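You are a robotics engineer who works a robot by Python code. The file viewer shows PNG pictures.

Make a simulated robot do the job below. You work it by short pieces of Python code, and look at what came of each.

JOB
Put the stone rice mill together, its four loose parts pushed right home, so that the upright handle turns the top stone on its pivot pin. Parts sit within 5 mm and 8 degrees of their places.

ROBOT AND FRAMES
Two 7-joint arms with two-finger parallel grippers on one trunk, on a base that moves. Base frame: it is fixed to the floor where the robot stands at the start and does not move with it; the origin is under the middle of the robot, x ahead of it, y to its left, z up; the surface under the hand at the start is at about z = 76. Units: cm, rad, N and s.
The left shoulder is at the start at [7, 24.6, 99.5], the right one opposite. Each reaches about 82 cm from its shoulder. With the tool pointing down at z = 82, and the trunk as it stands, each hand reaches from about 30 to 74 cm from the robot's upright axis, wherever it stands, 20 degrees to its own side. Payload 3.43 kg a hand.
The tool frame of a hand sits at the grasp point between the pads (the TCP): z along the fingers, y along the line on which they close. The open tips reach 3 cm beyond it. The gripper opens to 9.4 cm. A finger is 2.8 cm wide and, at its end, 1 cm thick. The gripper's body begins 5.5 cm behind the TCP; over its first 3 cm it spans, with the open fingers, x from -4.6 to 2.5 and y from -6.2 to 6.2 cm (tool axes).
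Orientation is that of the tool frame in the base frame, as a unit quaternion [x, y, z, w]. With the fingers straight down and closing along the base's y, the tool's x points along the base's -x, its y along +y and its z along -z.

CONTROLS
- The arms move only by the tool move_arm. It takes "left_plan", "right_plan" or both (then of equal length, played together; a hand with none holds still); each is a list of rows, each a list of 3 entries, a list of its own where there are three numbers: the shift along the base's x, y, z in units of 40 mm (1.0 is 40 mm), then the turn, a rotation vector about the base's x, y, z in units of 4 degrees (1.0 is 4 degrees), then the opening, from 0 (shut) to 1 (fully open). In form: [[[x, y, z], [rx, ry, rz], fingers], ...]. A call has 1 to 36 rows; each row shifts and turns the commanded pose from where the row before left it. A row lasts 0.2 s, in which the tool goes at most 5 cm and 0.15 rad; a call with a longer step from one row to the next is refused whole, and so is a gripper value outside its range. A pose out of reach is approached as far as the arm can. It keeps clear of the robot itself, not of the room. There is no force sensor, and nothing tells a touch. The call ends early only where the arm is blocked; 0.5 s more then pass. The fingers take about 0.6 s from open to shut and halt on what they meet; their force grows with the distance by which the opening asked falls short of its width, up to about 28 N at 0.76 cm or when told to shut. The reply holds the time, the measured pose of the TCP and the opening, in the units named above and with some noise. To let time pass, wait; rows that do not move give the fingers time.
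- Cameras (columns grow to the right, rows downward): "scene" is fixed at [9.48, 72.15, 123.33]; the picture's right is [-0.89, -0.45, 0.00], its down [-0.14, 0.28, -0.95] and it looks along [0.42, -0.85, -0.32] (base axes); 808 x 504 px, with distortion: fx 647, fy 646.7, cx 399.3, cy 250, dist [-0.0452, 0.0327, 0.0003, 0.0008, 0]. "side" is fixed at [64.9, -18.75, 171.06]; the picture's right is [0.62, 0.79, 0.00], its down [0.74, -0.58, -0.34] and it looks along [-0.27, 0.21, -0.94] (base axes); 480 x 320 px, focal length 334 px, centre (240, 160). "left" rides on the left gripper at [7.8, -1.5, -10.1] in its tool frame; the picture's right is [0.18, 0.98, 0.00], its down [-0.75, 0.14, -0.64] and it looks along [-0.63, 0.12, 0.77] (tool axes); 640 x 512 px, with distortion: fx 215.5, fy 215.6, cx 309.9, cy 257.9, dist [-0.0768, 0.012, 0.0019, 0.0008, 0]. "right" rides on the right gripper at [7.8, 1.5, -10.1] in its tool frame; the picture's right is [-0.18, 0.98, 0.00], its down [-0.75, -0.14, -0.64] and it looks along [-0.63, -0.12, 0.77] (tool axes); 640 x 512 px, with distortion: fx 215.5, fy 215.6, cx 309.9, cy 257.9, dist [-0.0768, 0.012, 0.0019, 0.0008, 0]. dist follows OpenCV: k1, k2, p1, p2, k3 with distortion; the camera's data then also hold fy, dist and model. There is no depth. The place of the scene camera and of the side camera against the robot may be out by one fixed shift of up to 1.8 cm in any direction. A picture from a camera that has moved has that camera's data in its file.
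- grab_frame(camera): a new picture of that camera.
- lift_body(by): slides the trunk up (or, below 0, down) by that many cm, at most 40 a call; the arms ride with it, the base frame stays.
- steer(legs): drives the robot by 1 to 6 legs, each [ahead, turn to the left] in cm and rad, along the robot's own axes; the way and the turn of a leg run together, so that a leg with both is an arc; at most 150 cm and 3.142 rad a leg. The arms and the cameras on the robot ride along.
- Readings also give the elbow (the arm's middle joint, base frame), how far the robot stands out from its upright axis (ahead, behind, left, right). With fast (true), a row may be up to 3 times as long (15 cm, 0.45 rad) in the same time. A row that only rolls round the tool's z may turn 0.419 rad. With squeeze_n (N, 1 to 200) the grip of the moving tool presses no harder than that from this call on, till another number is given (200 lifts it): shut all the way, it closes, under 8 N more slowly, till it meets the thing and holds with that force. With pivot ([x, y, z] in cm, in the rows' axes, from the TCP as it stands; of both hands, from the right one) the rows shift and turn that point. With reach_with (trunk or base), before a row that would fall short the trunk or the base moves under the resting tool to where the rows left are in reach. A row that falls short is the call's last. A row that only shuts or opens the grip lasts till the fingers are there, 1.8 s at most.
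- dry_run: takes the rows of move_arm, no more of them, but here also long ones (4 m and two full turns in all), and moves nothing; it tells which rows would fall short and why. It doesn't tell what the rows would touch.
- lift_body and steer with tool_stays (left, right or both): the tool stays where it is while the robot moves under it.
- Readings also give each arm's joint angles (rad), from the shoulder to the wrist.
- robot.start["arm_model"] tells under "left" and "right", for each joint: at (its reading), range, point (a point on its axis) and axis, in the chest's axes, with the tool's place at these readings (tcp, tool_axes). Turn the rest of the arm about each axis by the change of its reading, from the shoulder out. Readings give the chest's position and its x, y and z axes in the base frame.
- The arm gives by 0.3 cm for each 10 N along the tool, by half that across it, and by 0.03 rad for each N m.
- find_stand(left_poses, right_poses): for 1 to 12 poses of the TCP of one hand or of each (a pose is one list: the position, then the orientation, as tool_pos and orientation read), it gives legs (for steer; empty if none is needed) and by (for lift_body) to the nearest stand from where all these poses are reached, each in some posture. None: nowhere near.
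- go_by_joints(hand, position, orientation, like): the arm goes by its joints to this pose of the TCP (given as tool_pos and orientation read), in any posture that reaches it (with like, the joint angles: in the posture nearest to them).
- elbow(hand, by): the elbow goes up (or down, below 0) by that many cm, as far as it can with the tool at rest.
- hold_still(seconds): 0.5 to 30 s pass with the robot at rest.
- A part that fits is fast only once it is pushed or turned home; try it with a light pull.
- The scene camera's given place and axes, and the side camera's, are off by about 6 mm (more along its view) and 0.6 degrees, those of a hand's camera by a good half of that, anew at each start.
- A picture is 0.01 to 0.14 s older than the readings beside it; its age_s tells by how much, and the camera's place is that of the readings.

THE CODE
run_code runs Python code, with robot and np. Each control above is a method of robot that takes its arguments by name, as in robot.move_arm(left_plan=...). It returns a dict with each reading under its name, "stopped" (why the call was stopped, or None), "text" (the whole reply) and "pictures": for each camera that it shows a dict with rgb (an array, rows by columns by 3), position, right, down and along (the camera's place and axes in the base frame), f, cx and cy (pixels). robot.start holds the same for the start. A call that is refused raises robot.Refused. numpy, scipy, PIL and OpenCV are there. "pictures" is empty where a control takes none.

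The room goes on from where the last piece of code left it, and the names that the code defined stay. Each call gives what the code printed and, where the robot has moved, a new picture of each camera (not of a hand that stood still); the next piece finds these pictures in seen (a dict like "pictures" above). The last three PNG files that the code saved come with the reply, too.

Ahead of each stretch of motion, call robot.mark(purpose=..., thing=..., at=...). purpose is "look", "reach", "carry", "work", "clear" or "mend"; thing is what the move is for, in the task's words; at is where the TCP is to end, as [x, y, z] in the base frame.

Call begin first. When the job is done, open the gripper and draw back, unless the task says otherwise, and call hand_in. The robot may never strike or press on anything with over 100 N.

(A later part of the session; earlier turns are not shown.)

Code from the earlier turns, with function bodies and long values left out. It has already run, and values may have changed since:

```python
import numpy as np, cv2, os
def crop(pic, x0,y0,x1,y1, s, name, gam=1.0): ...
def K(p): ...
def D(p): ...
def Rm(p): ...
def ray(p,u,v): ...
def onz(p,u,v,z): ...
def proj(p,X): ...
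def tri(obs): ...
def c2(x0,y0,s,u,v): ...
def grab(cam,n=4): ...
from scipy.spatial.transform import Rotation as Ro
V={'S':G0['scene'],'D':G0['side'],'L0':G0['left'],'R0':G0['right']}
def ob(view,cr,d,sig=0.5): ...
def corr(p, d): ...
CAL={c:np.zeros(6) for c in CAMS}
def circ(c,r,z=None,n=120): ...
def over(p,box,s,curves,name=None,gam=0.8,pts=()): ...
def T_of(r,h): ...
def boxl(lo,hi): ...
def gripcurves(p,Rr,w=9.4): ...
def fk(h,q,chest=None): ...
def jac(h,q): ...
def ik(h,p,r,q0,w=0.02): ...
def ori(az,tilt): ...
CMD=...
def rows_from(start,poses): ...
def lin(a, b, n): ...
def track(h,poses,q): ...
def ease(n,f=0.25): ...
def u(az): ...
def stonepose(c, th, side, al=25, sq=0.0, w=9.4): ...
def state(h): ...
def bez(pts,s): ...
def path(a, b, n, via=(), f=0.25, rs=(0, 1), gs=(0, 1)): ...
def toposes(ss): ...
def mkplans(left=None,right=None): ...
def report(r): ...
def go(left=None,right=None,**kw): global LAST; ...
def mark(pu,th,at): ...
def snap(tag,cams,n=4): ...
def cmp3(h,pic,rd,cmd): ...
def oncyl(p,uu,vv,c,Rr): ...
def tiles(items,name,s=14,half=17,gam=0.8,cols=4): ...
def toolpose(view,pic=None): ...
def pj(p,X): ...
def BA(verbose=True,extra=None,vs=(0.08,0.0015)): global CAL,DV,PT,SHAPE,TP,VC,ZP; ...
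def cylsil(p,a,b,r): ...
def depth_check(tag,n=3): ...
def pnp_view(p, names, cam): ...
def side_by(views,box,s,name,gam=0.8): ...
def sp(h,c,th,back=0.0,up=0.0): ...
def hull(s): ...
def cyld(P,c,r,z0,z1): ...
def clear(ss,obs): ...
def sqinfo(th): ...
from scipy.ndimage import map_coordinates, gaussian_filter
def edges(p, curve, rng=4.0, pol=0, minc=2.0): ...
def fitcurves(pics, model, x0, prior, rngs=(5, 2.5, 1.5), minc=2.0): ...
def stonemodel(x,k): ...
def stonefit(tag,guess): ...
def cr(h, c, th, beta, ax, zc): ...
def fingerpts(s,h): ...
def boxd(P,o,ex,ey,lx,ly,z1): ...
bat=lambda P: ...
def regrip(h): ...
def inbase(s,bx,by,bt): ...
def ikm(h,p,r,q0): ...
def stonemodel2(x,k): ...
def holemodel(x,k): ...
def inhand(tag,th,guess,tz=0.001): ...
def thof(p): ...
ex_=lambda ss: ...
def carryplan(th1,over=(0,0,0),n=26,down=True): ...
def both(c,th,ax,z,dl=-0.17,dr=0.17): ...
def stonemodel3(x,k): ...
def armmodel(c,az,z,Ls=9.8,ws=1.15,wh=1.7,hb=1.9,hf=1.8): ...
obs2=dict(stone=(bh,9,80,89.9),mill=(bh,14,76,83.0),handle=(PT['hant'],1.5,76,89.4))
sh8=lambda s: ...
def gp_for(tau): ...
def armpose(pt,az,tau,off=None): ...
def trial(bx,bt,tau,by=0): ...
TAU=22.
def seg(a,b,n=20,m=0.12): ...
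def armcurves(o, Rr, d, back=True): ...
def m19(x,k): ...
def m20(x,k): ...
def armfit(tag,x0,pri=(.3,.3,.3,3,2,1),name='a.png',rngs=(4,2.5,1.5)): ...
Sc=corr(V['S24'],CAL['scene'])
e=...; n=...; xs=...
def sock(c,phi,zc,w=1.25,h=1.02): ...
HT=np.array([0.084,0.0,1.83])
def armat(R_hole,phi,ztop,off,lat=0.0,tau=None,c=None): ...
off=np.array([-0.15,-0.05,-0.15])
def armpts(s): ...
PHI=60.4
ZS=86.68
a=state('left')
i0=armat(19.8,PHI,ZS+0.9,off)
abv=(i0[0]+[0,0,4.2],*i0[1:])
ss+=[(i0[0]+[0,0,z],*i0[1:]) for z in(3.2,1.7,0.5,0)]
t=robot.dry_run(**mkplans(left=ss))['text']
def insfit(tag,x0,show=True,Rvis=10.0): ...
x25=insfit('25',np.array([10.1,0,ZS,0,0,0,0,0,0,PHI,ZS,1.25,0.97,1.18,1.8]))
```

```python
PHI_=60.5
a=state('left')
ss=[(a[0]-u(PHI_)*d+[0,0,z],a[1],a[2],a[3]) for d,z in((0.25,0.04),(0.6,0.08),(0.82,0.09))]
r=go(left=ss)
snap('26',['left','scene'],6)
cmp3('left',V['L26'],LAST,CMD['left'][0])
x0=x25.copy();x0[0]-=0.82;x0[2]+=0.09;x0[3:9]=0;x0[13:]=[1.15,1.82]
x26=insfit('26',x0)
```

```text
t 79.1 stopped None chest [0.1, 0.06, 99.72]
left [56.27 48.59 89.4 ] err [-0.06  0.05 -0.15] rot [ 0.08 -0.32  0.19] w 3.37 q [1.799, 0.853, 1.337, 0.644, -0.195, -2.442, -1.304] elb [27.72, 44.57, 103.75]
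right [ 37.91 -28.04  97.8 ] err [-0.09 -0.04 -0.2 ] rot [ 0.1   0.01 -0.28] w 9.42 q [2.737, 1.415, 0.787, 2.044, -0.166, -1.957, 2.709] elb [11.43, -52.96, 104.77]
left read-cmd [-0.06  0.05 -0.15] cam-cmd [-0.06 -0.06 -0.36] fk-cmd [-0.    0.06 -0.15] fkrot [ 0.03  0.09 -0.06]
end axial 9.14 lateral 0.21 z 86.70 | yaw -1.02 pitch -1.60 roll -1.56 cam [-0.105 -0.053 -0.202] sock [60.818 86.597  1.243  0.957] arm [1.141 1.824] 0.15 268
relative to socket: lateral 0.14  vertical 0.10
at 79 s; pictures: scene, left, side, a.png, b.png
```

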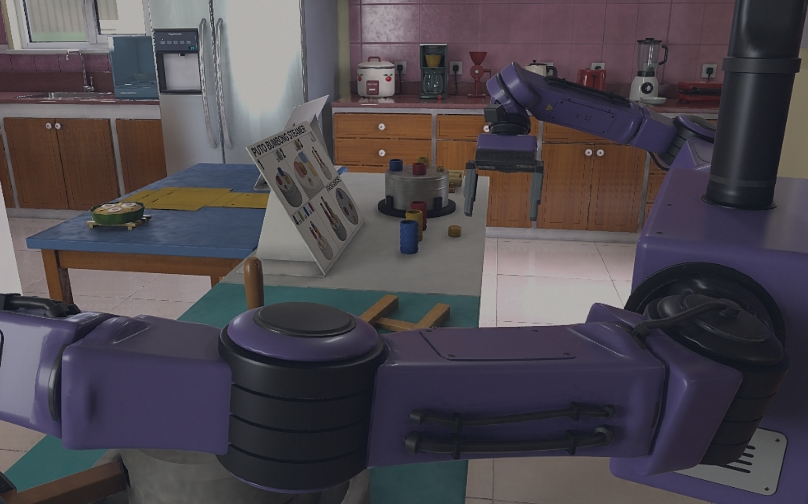

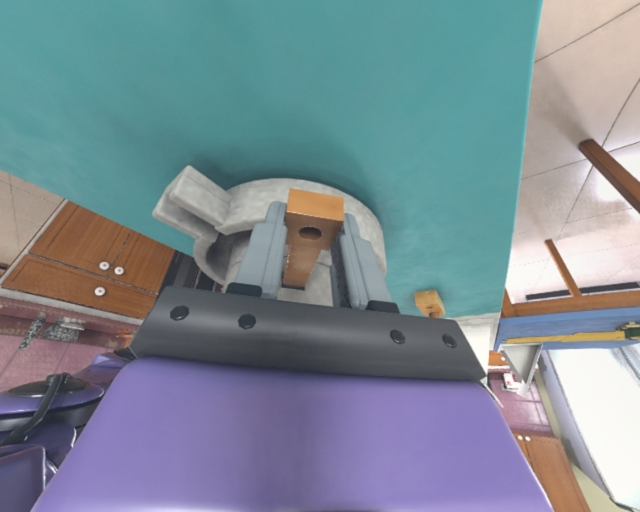

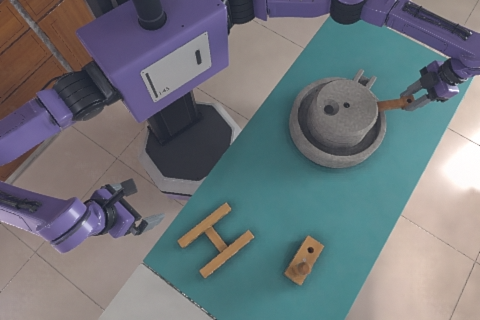

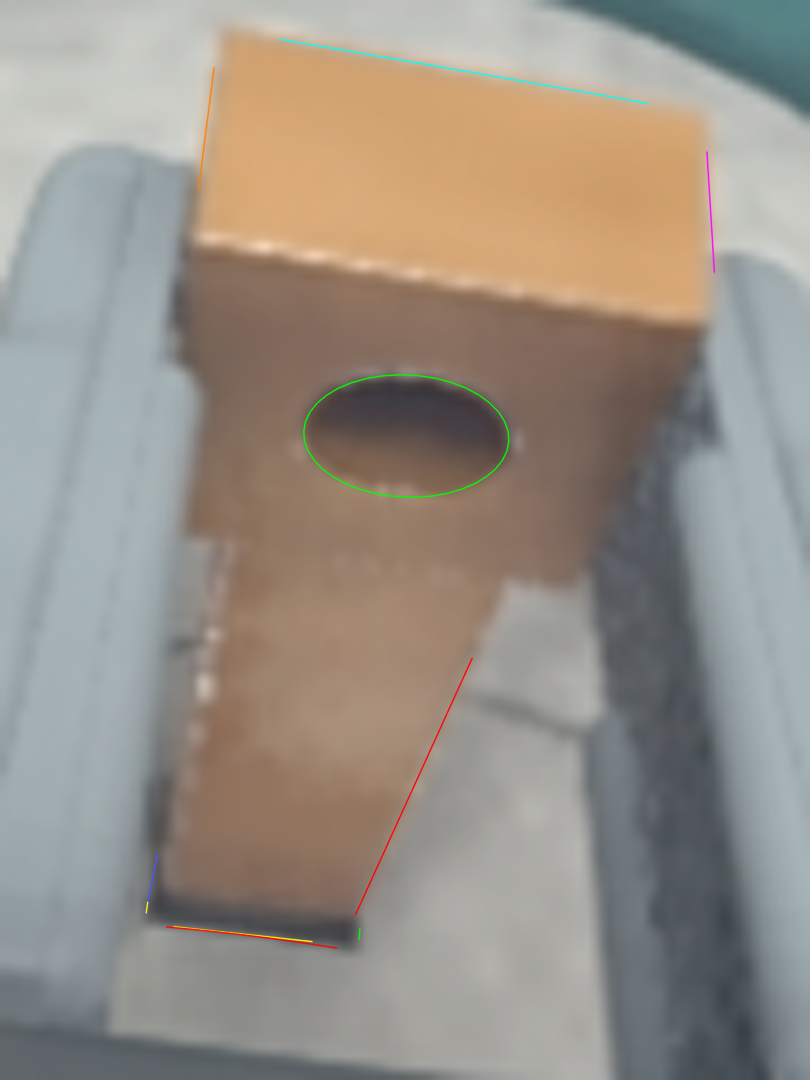

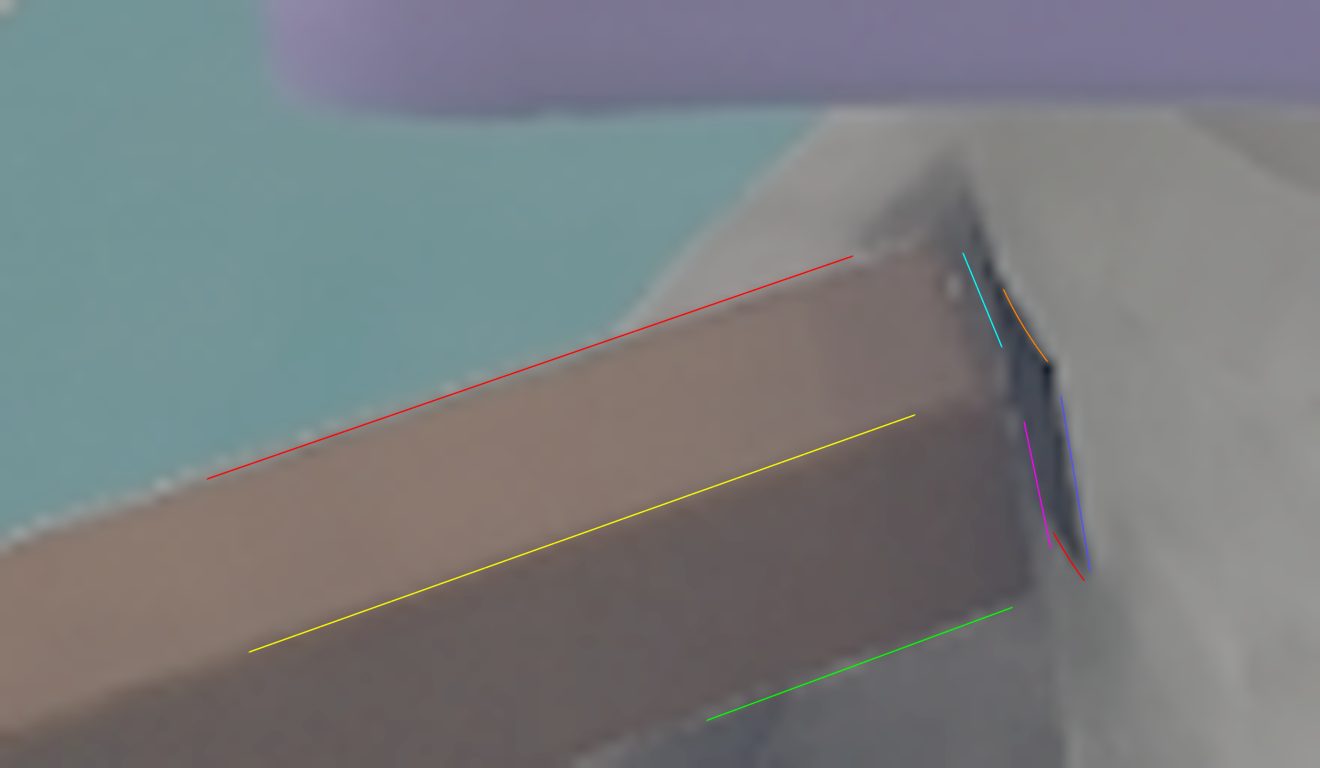

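```python
a=state('left')
ss=[(a[0]-u(PHI_)*d+[0,0,z],a[1],a[2],a[3]) for d,z in((0.04,0.1),(0.08,0.17))]
r=go(left=ss)
snap('27',['left','scene'],8)
cmp3('left',V['L27'],LAST,CMD['left'][0])
def band(tag):
    g=V['L'+tag]['rgb'].astype(float)[...,0]
    out=[]
    for col in(288,292,296,300):
        pr=g[276:298,col];i=pr.argmin();lo=pr[i];t0=pr[max(i-5,0):i-2].mean();t1=pr[i+3:i+6].mean()
        yy=np.arange(276,298)
        a_=np.interp(-(t0+62)/2,-pr[max(i-5,0):i+1],yy[max(i-5,0):i+1]);b_=np.interp((t1+62)/2,pr[i:i+6],yy[i:i+6])
        out.append((round(a_,2),round(b_,2),int(lo)))
    return out
for t in('25','26','27'): print(t,band(t))
side_by(['L25','L26','L27'],(275,265,311,297),13,'a.png',0.8)
side_by(['S25','S26','S27'],(102,452,138,494),13,'b.png',0.5)
```

```text
t 79.8 stopped None chest [0.1, 0.06, 99.72]
left [56.2  48.43 89.56] err [-0.09 -0.04 -0.16] rot [ 0.08 -0.35  0.04] w 3.37 q [1.805, 0.859, 1.335, 0.656, -0.192, -2.443, -1.297] elb [27.8, 44.79, 103.97]
right [ 37.91 -28.04  97.8 ] err [-0.09 -0.04 -0.2 ] rot [ 0.1   0.01 -0.28] w 9.42 q [2.737, 1.417, 0.787, 2.044, -0.166, -1.957, 2.709] elb [11.43, -52.96, 104.77]
left read-cmd [-0.09 -0.04 -0.16] cam-cmd [-0.08 -0.25 -0.3 ] fk-cmd [-0.04  0.07 -0.14] fkrot [-0.    0.09  0.08]
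25 [(np.float64(284.8), np.float64(289.54), 50), (np.float64(285.55), np.float64(290.11), 55), (np.float64(285.83), np.float64(290.54), 48), (np.float64(286.17), np.float64(291.25), 50)]
26 [(np.float64(284.56), np.float64(287.93), 59), (np.float64(284.87), np.float64(288.47), 55), (np.float64(285.65), np.float64(289.09), 55), (np.float64(285.88), np.float64(289.6), 52)]
27 [(np.float64(284.23), np.float64(285.86), 67), (np.float64(284.53), np.float64(286.48), 72), (np.float64(285.38), np.float64(286.73), 68), (np.float64(285.59), np.float64(287.63), 65)]
at 80 s; pictures: scene, side, a.png, b.png
```

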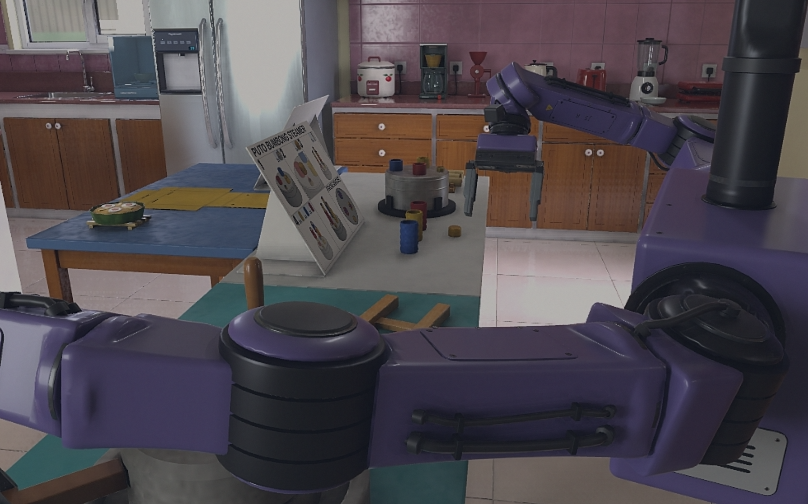

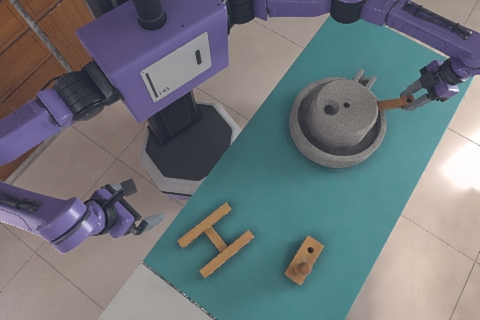

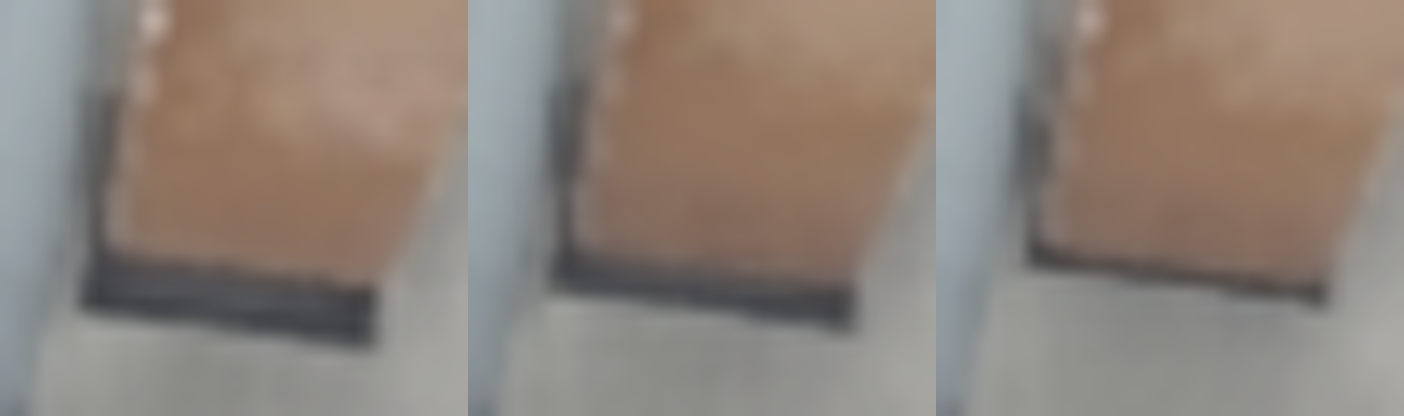

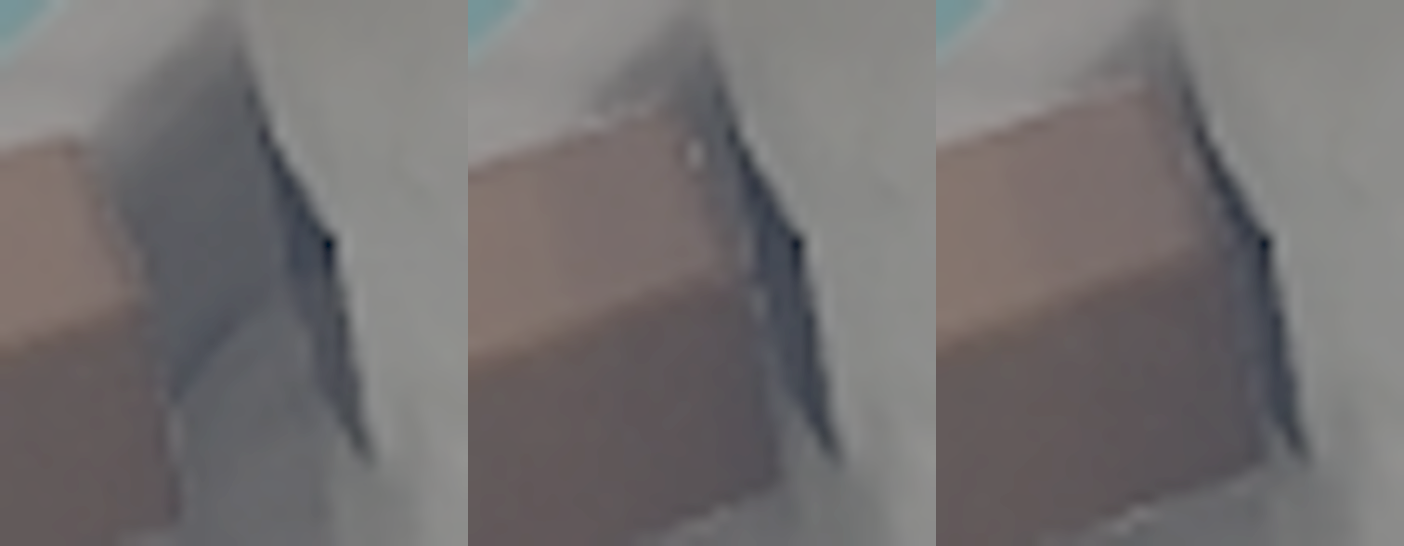

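```python
a=state('left');base0=a[0]+u(PHI_+90)*0.05
ss=[(base0-u(PHI_)*d,a[1],a[2],a[3]) for d in(0.1,0.3,0.55,0.9,1.3,1.7,2.0)]
mark('work','wooden arm',base0-u(PHI_)*4)
r=go(left=ss)
snap('28',['left','scene'],4)
cmp3('left',V['L28'],LAST,CMD['left'][0])
e=np.array(LAST['left_tool_pos'])-CMD['left'][0];print('give along',e@u(PHI_))
side_by(['L27','L28'],(265,185,355,305),7,'a.png',0.8)
side_by(['S27','S28'],(40,440,150,504),6,'b.png',0.5)
```

```text
t 82.1 stopped None chest [0.12, 0.08, 99.72]
left [55.25 46.8  89.62] err [-0.01  0.05 -0.1 ] rot [ 0.24 -0.36  0.18] w 3.37 q [1.84, 0.944, 1.326, 0.852, -0.227, -2.374, -1.241] elb [25.96, 46.38, 103.89]
right [ 37.97 -27.9   97.92] err [-0.03  0.1  -0.08] rot [ 0.1   0.01 -0.28] w 9.42 q [2.737, 1.415, 0.787, 2.044, -0.166, -1.957, 2.709] elb [11.43, -52.96, 104.77]
left read-cmd [-0.01  0.05 -0.1 ] cam-cmd [-0.1  -0.09 -0.2 ] fk-cmd [ 0.06  0.08 -0.02] fkrot [ 0.14  0.   -0.16]
give along 0.034002627027930755
at 82 s; pictures: scene, left, side, a.png, b.png
```

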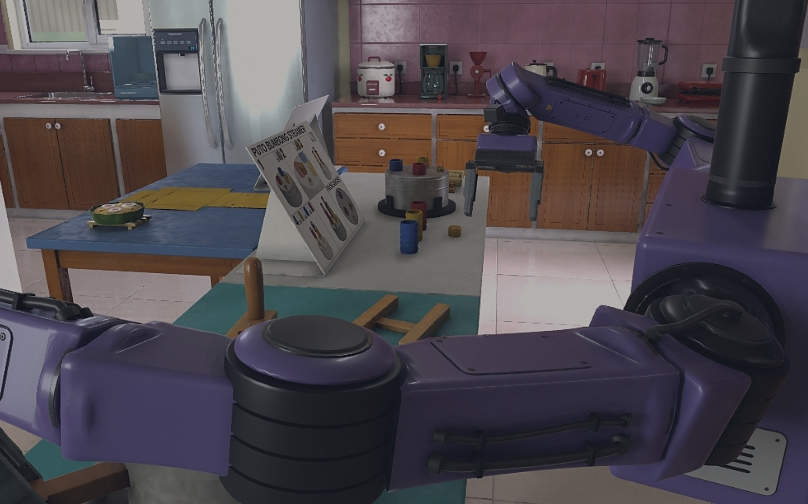

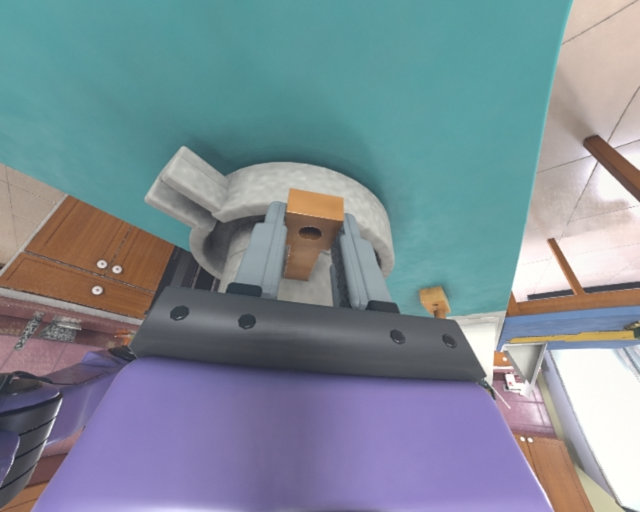

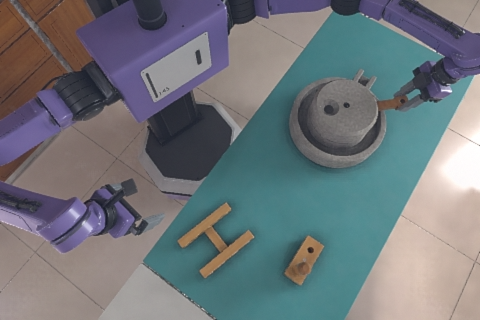

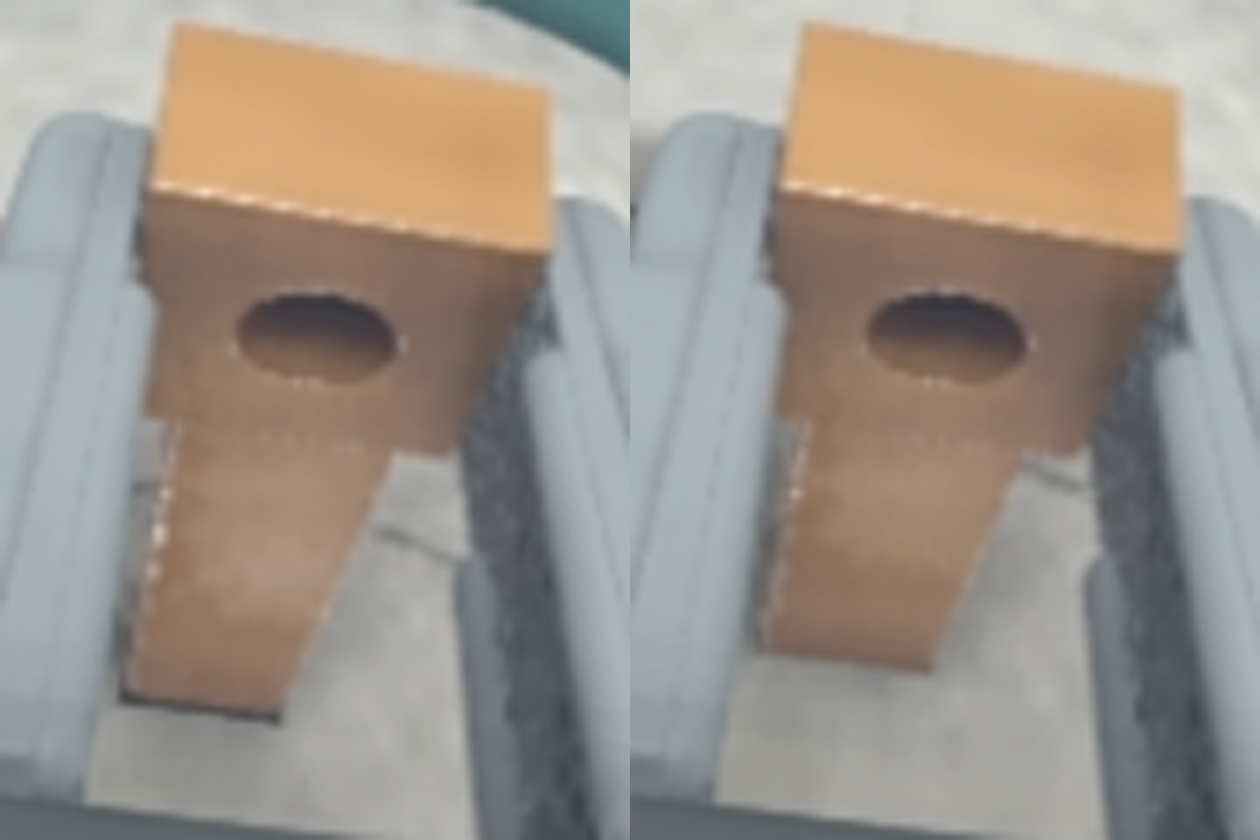

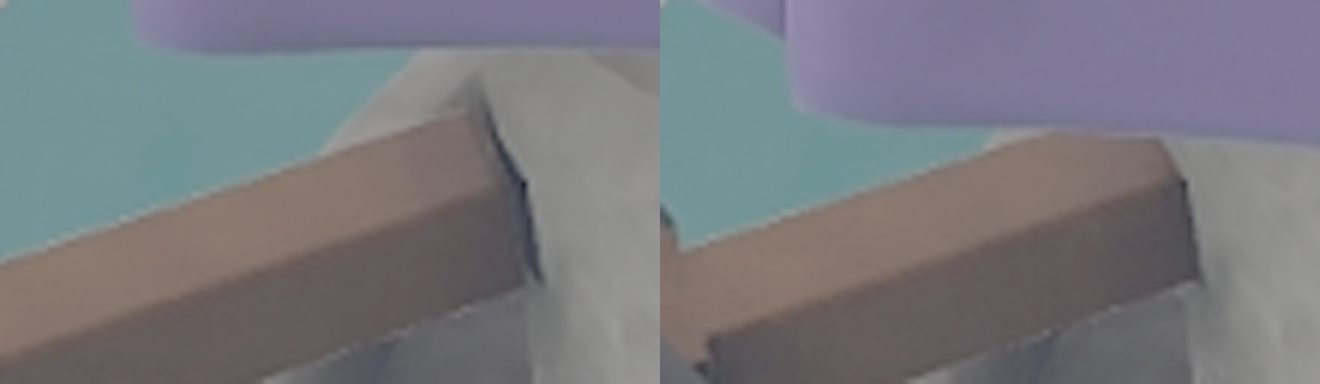

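```python
def push(ds,dz=0.0):
    a=state('left')
    ss=[(a[0]-u(PHI_)*d+[0,0,dz*min(1,(i+1)/2)],a[1],a[2],a[3]) for i,d in enumerate(ds)]
    r=go(left=ss)
    e=np.array(LAST['left_tool_pos'])-CMD['left'][0]
    print('give along',round(e@u(PHI_),2),'depth by reading',round(D0-np.array(LAST['left_tool_pos'])@u(PHI_),2),LAST['chest axes'])
D0=np.array(V['L28']['rd']['left_tool_pos'])@u(PHI_)+1.8
push((0.25,0.65,1.1,1.45,1.7),-0.07)
snap('29',['left','scene'],4)
cmp3('left',V['L29'],LAST,CMD['left'][0])
side_by(['L28','L29'],(265,185,355,305),7,'a.png',0.8)
```

```text
t 83.5 stopped None chest [0.1, 0.06, 99.72]
left [54.27 45.23 89.56] err [-0.15 -0.05 -0.09] rot [ 0.15 -0.02  0.04] w 3.37 q [1.861, 0.995, 1.318, 0.979, -0.236, -2.334, -1.194] elb [24.58, 47.58, 103.93]
right [ 37.96 -27.92  97.92] err [-0.04  0.08 -0.08] rot [ 0.1   0.01 -0.28] w 9.42 q [2.737, 1.415, 0.787, 2.044, -0.166, -1.957, 2.709] elb [11.43, -52.96, 104.77]
give along -0.12 depth by reading 3.65 [[1.0, 0.0, -0.0002], [0.0, 1.0, -0.0001], [0.0002, 0.0001, 1.0]]
left read-cmd [-0.15 -0.05 -0.09] cam-cmd [-0.11 -0.2  -0.12] fk-cmd [ 0.   -0.06  0.04] fkrot [-0.04 -0.04 -0.02]
at 84 s; pictures: scene, left, side, a.png
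```

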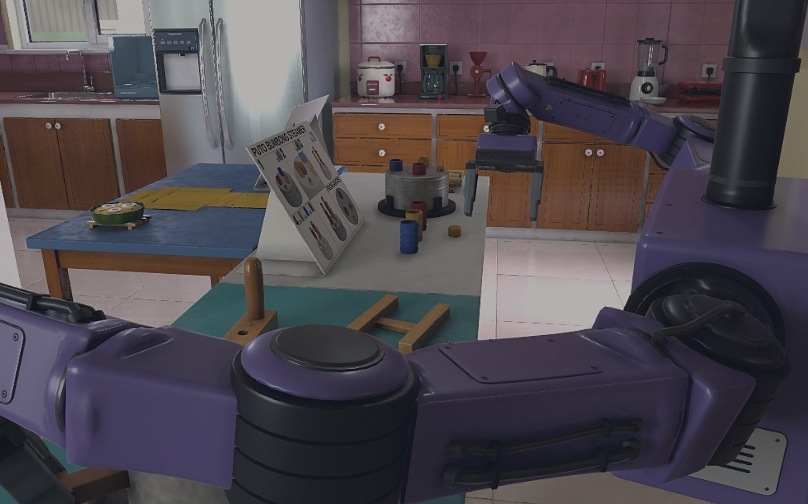

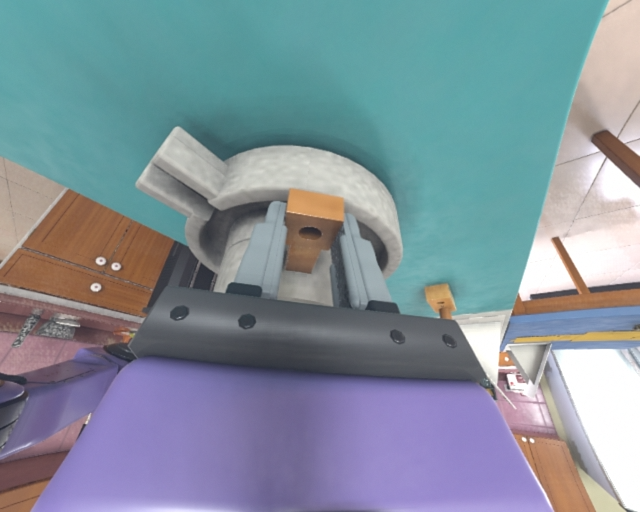

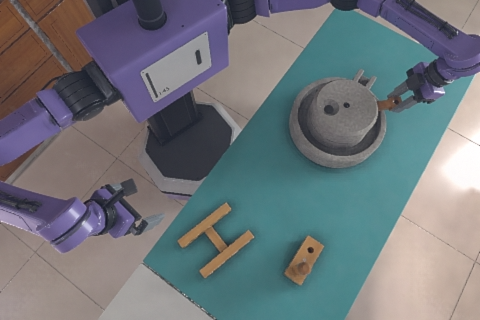

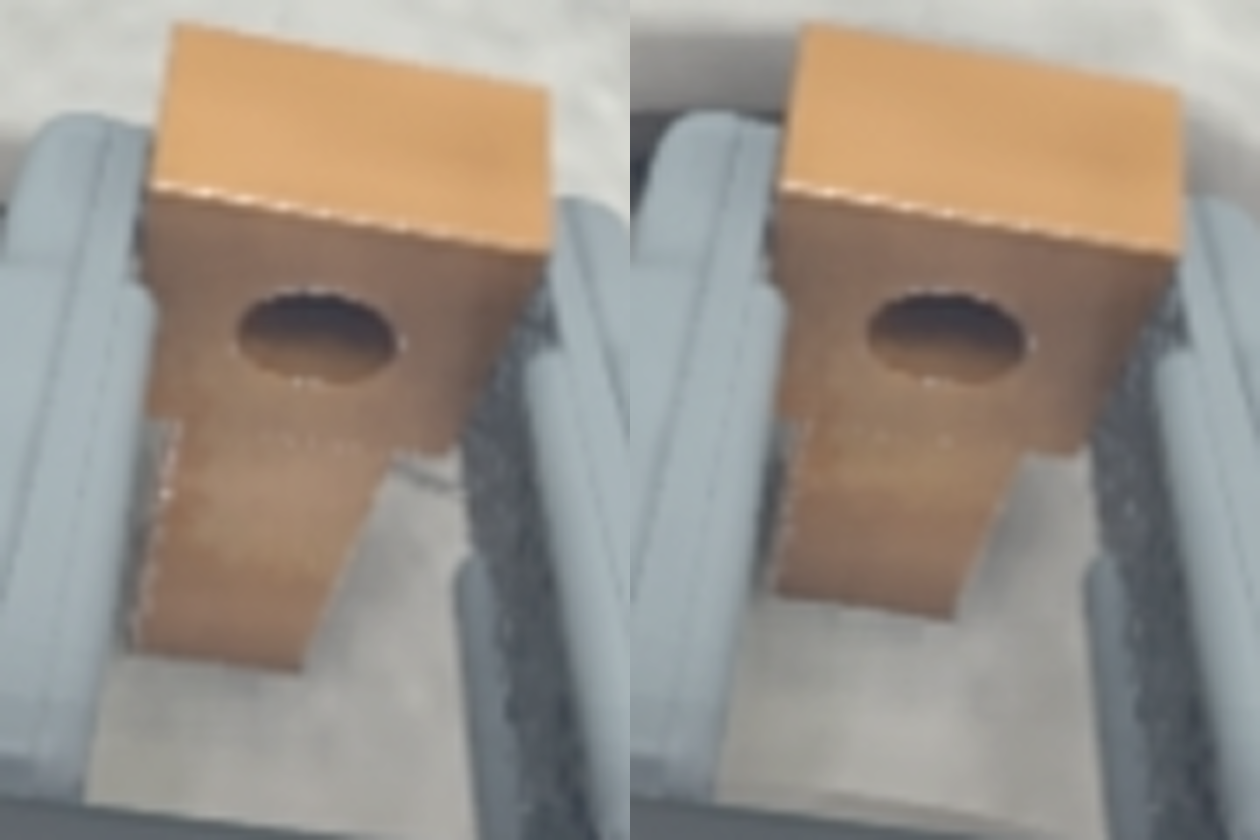

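```python
push((0.25,0.6,0.9,1.1))
snap('30',['left','scene'],4)
cmp3('left',V['L30'],LAST,CMD['left'][0])
side_by(['L29','L30'],(265,185,355,305),7,'a.png',0.8)
```

```text
t 84.7 stopped None chest [0.09, 0.06, 99.72]
left [53.86 44.1  89.68] err [-0.02 -0.22  0.03] rot [0.09 0.07 0.02] w 3.37 q [1.871, 1.019, 1.314, 1.044, -0.243, -2.311, -1.171] elb [23.93, 47.68, 104.33]
right [ 37.94 -27.92  97.92] err [-0.06  0.08 -0.08] rot [ 0.1   0.01 -0.28] w 9.42 q [2.737, 1.417, 0.787, 2.044, -0.166, -1.957, 2.709] elb [11.43, -52.96, 104.77]
give along -0.2 depth by reading 4.83 [[1.0, 0.0, -0.0001], [0.0, 1.0, -0.0001], [0.0001, 0.0001, 1.0]]
left read-cmd [-0.02 -0.22  0.03] cam-cmd [-0.11 -0.24 -0.17] fk-cmd [ 0.06 -0.05 -0.02] fkrot [-0.07 -0.01 -0.08]
at 85 s; pictures: scene, left, side, a.png
```

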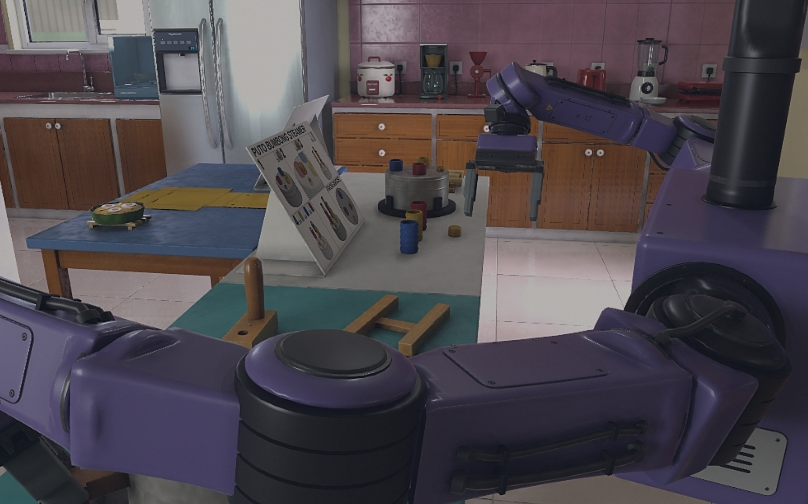

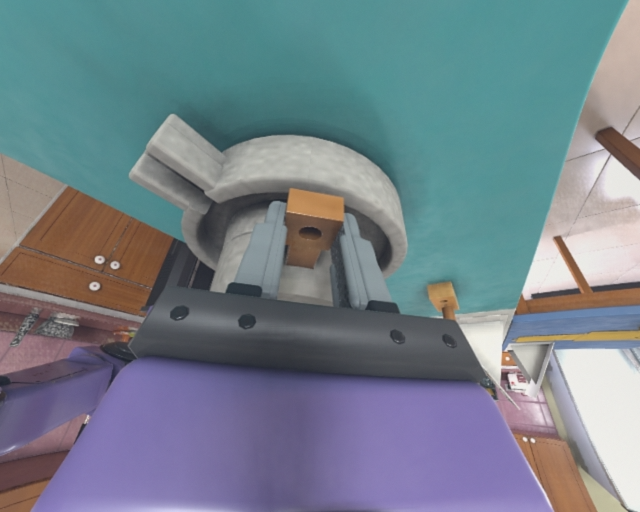

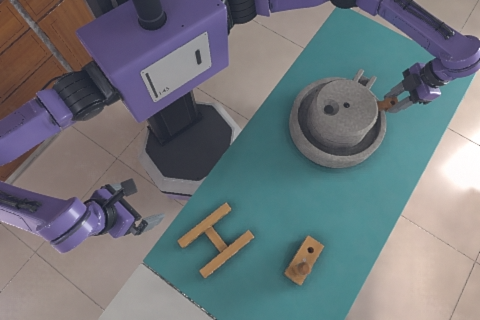

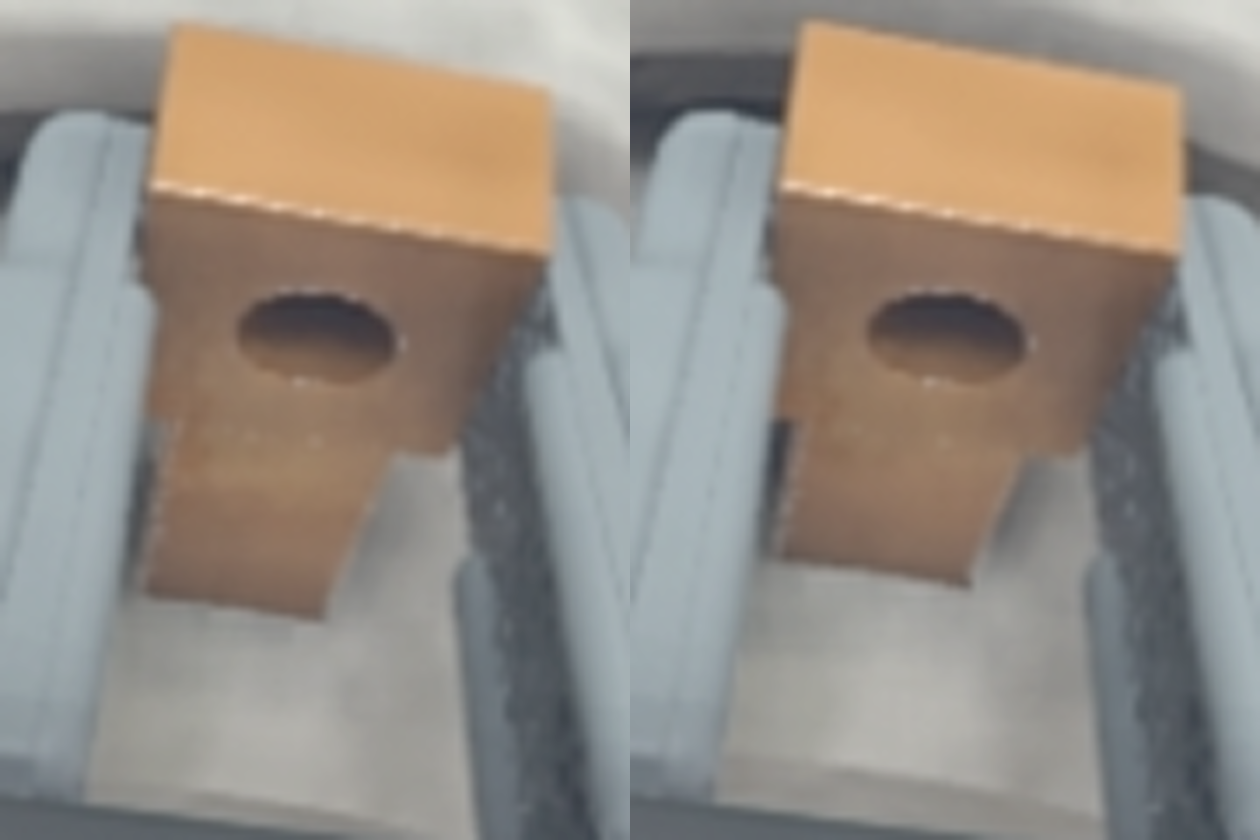

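```python
push((0.25,0.6,0.9,1.1))
snap('31',['left','scene'],4)
cmp3('left',V['L31'],LAST,CMD['left'][0])
side_by(['L30','L31'],(265,185,355,305),7,'a.png',0.8)
def vis_len(tag):
    p=corr(V['L'+tag],CAL['left']);tp,tq=toolpose('L'+tag);o=tp+tq.apply(HT);e=tq.apply([-np.cos(np.radians(TAU)),0,np.sin(np.radians(TAU))])
    ks=np.arange(1.5,10.5,0.02);q=pj(p,o+ks[:,None]*e);im=p['rgb'].astype(float)
    c=map_coordinates(im[...,0]-im[...,2],[q[:,1],q[:,0]],order=1);thr=(np.median(c[:40])*0.6+8)/2+4
    return ks[np.argmax(c<thr)]
print([(t,round(vis_len(t),2)) for t in('25','27','28','29','30','31')])
```

```text
t 86.0 stopped None chest [-0.03, 0.05, 99.71]
left [53.36 43.9  89.66] err [0.02 0.54 0.01] rot [0.35 0.02 0.53] w 3.35 q [1.885, 1.045, 1.311, 1.105, -0.264, -2.286, -1.148] elb [23.34, 48.21, 104.04]
right [ 38.01 -27.83  97.88] err [ 0.01  0.17 -0.12] rot [-0.07  0.11 -0.08] w 9.42 q [2.737, 1.417, 0.787, 2.044, -0.166, -1.957, 2.709] elb [11.43, -52.96, 104.77]
give along 0.48 depth by reading 5.25 [[1.0, 0.0004, -0.0012], [-0.0004, 1.0, -0.0016], [0.0012, 0.0016, 1.0]]
left read-cmd [0.02 0.54 0.01] cam-cmd [ 0.02  0.28 -0.3 ] fk-cmd [0.02 0.33 0.05] fkrot [ 0.21 -0.21 -0.18]
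[('25', np.float64(9.5)), ('27', np.float64(9.4)), ('28', np.float64(7.74)), ('29', np.float64(5.8)), ('30', np.float64(4.8)), ('31', np.float64(4.62))]
at 86 s; pictures: scene, left, side, a.png
```

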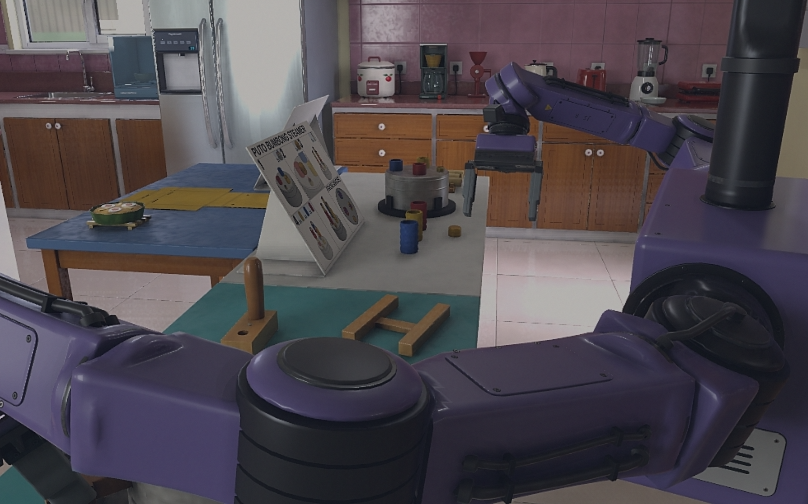

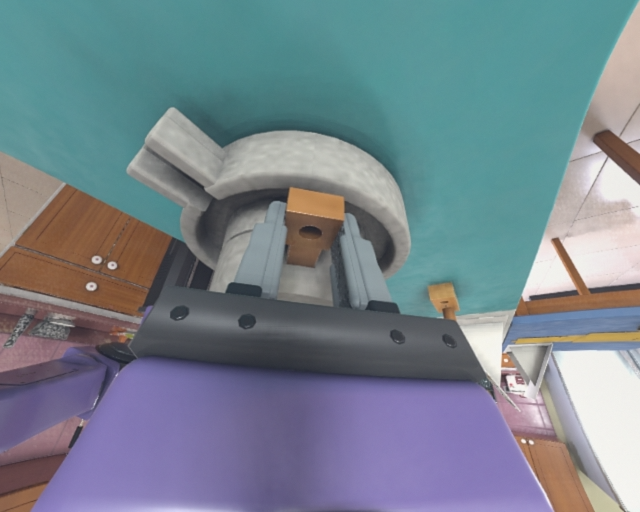

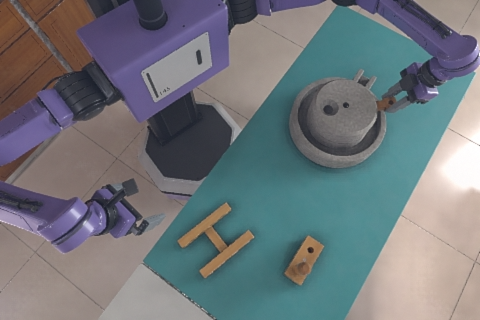

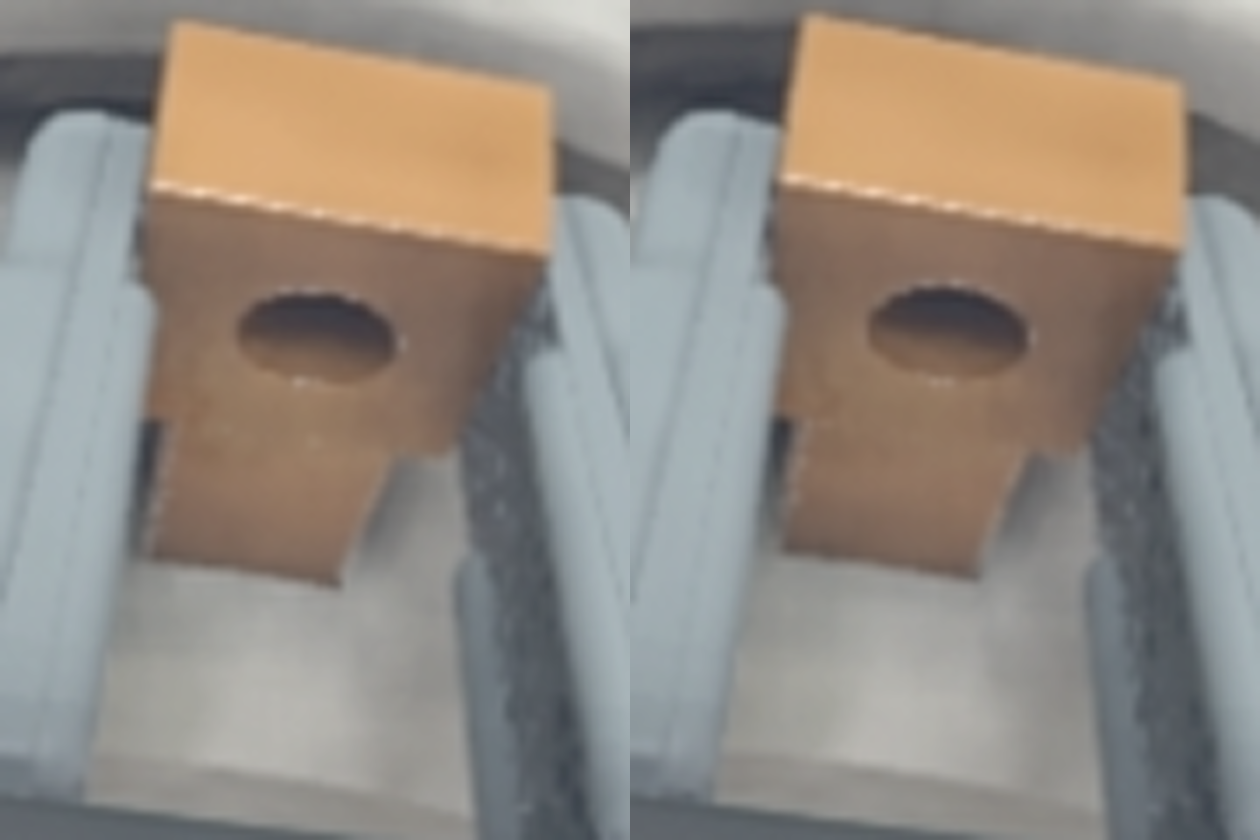

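```python
a=state('left')
ss=[(a[0],a[1],a[2],0.24)]+[(a[0]-u(PHI_)*d,a[1],a[2],0.24) for d in(0.15,0.3,0.42,0.42)]
r=go(left=ss,squeeze_n=27)
e=np.array(LAST['left_tool_pos'])-CMD['left'][0];print('give along',round(e@u(PHI_),2),'depth by reading',round(D0-np.array(LAST['left_tool_pos'])@u(PHI_),2),LAST['chest axes'])
snap('32',['left','side'],4)
cmp3('left',V['L32'],LAST,CMD['left'][0])
print([(t,round(vis_len(t),2)) for t in('30','31','32')])
side_by(['L30','L31','L32'],(275,185,350,285),6,'a.png',0.8)
side_by(['D25','D32'],(285,60,405,175),6,'b.png',0.8)
```

```text
t 87.3 stopped None chest [0.16, 0.29, 99.72]
left [53.33 43.71 89.41] err [ 0.2   0.72 -0.24] rot [ 0.56 -0.56  0.49] w 3.31 q [1.89, 1.059, 1.312, 1.129, -0.279, -2.271, -1.148] elb [23.13, 48.61, 104.29]
right [ 38.06 -27.76  97.92] err [ 0.06  0.24 -0.08] rot [ 0.    0.2  -0.06] w 9.42 q [2.737, 1.417, 0.787, 2.044, -0.166, -1.957, 2.709] elb [11.43, -52.96, 104.77]
give along 0.72 depth by reading 5.43 [[1.0, 0.0003, -0.0018], [-0.0003, 1.0, -0.0028], [0.0018, 0.0028, 1.0]]
left read-cmd [ 0.2   0.72 -0.24] cam-cmd [ 0.29  0.72 -0.14] fk-cmd [0.24 0.88 0.09] fkrot [ 0.2  -0.1  -0.03]
[('30', np.float64(4.8)), ('31', np.float64(4.62)), ('32', np.float64(4.64))]
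at 87 s; pictures: scene, side, a.png, b.png
```

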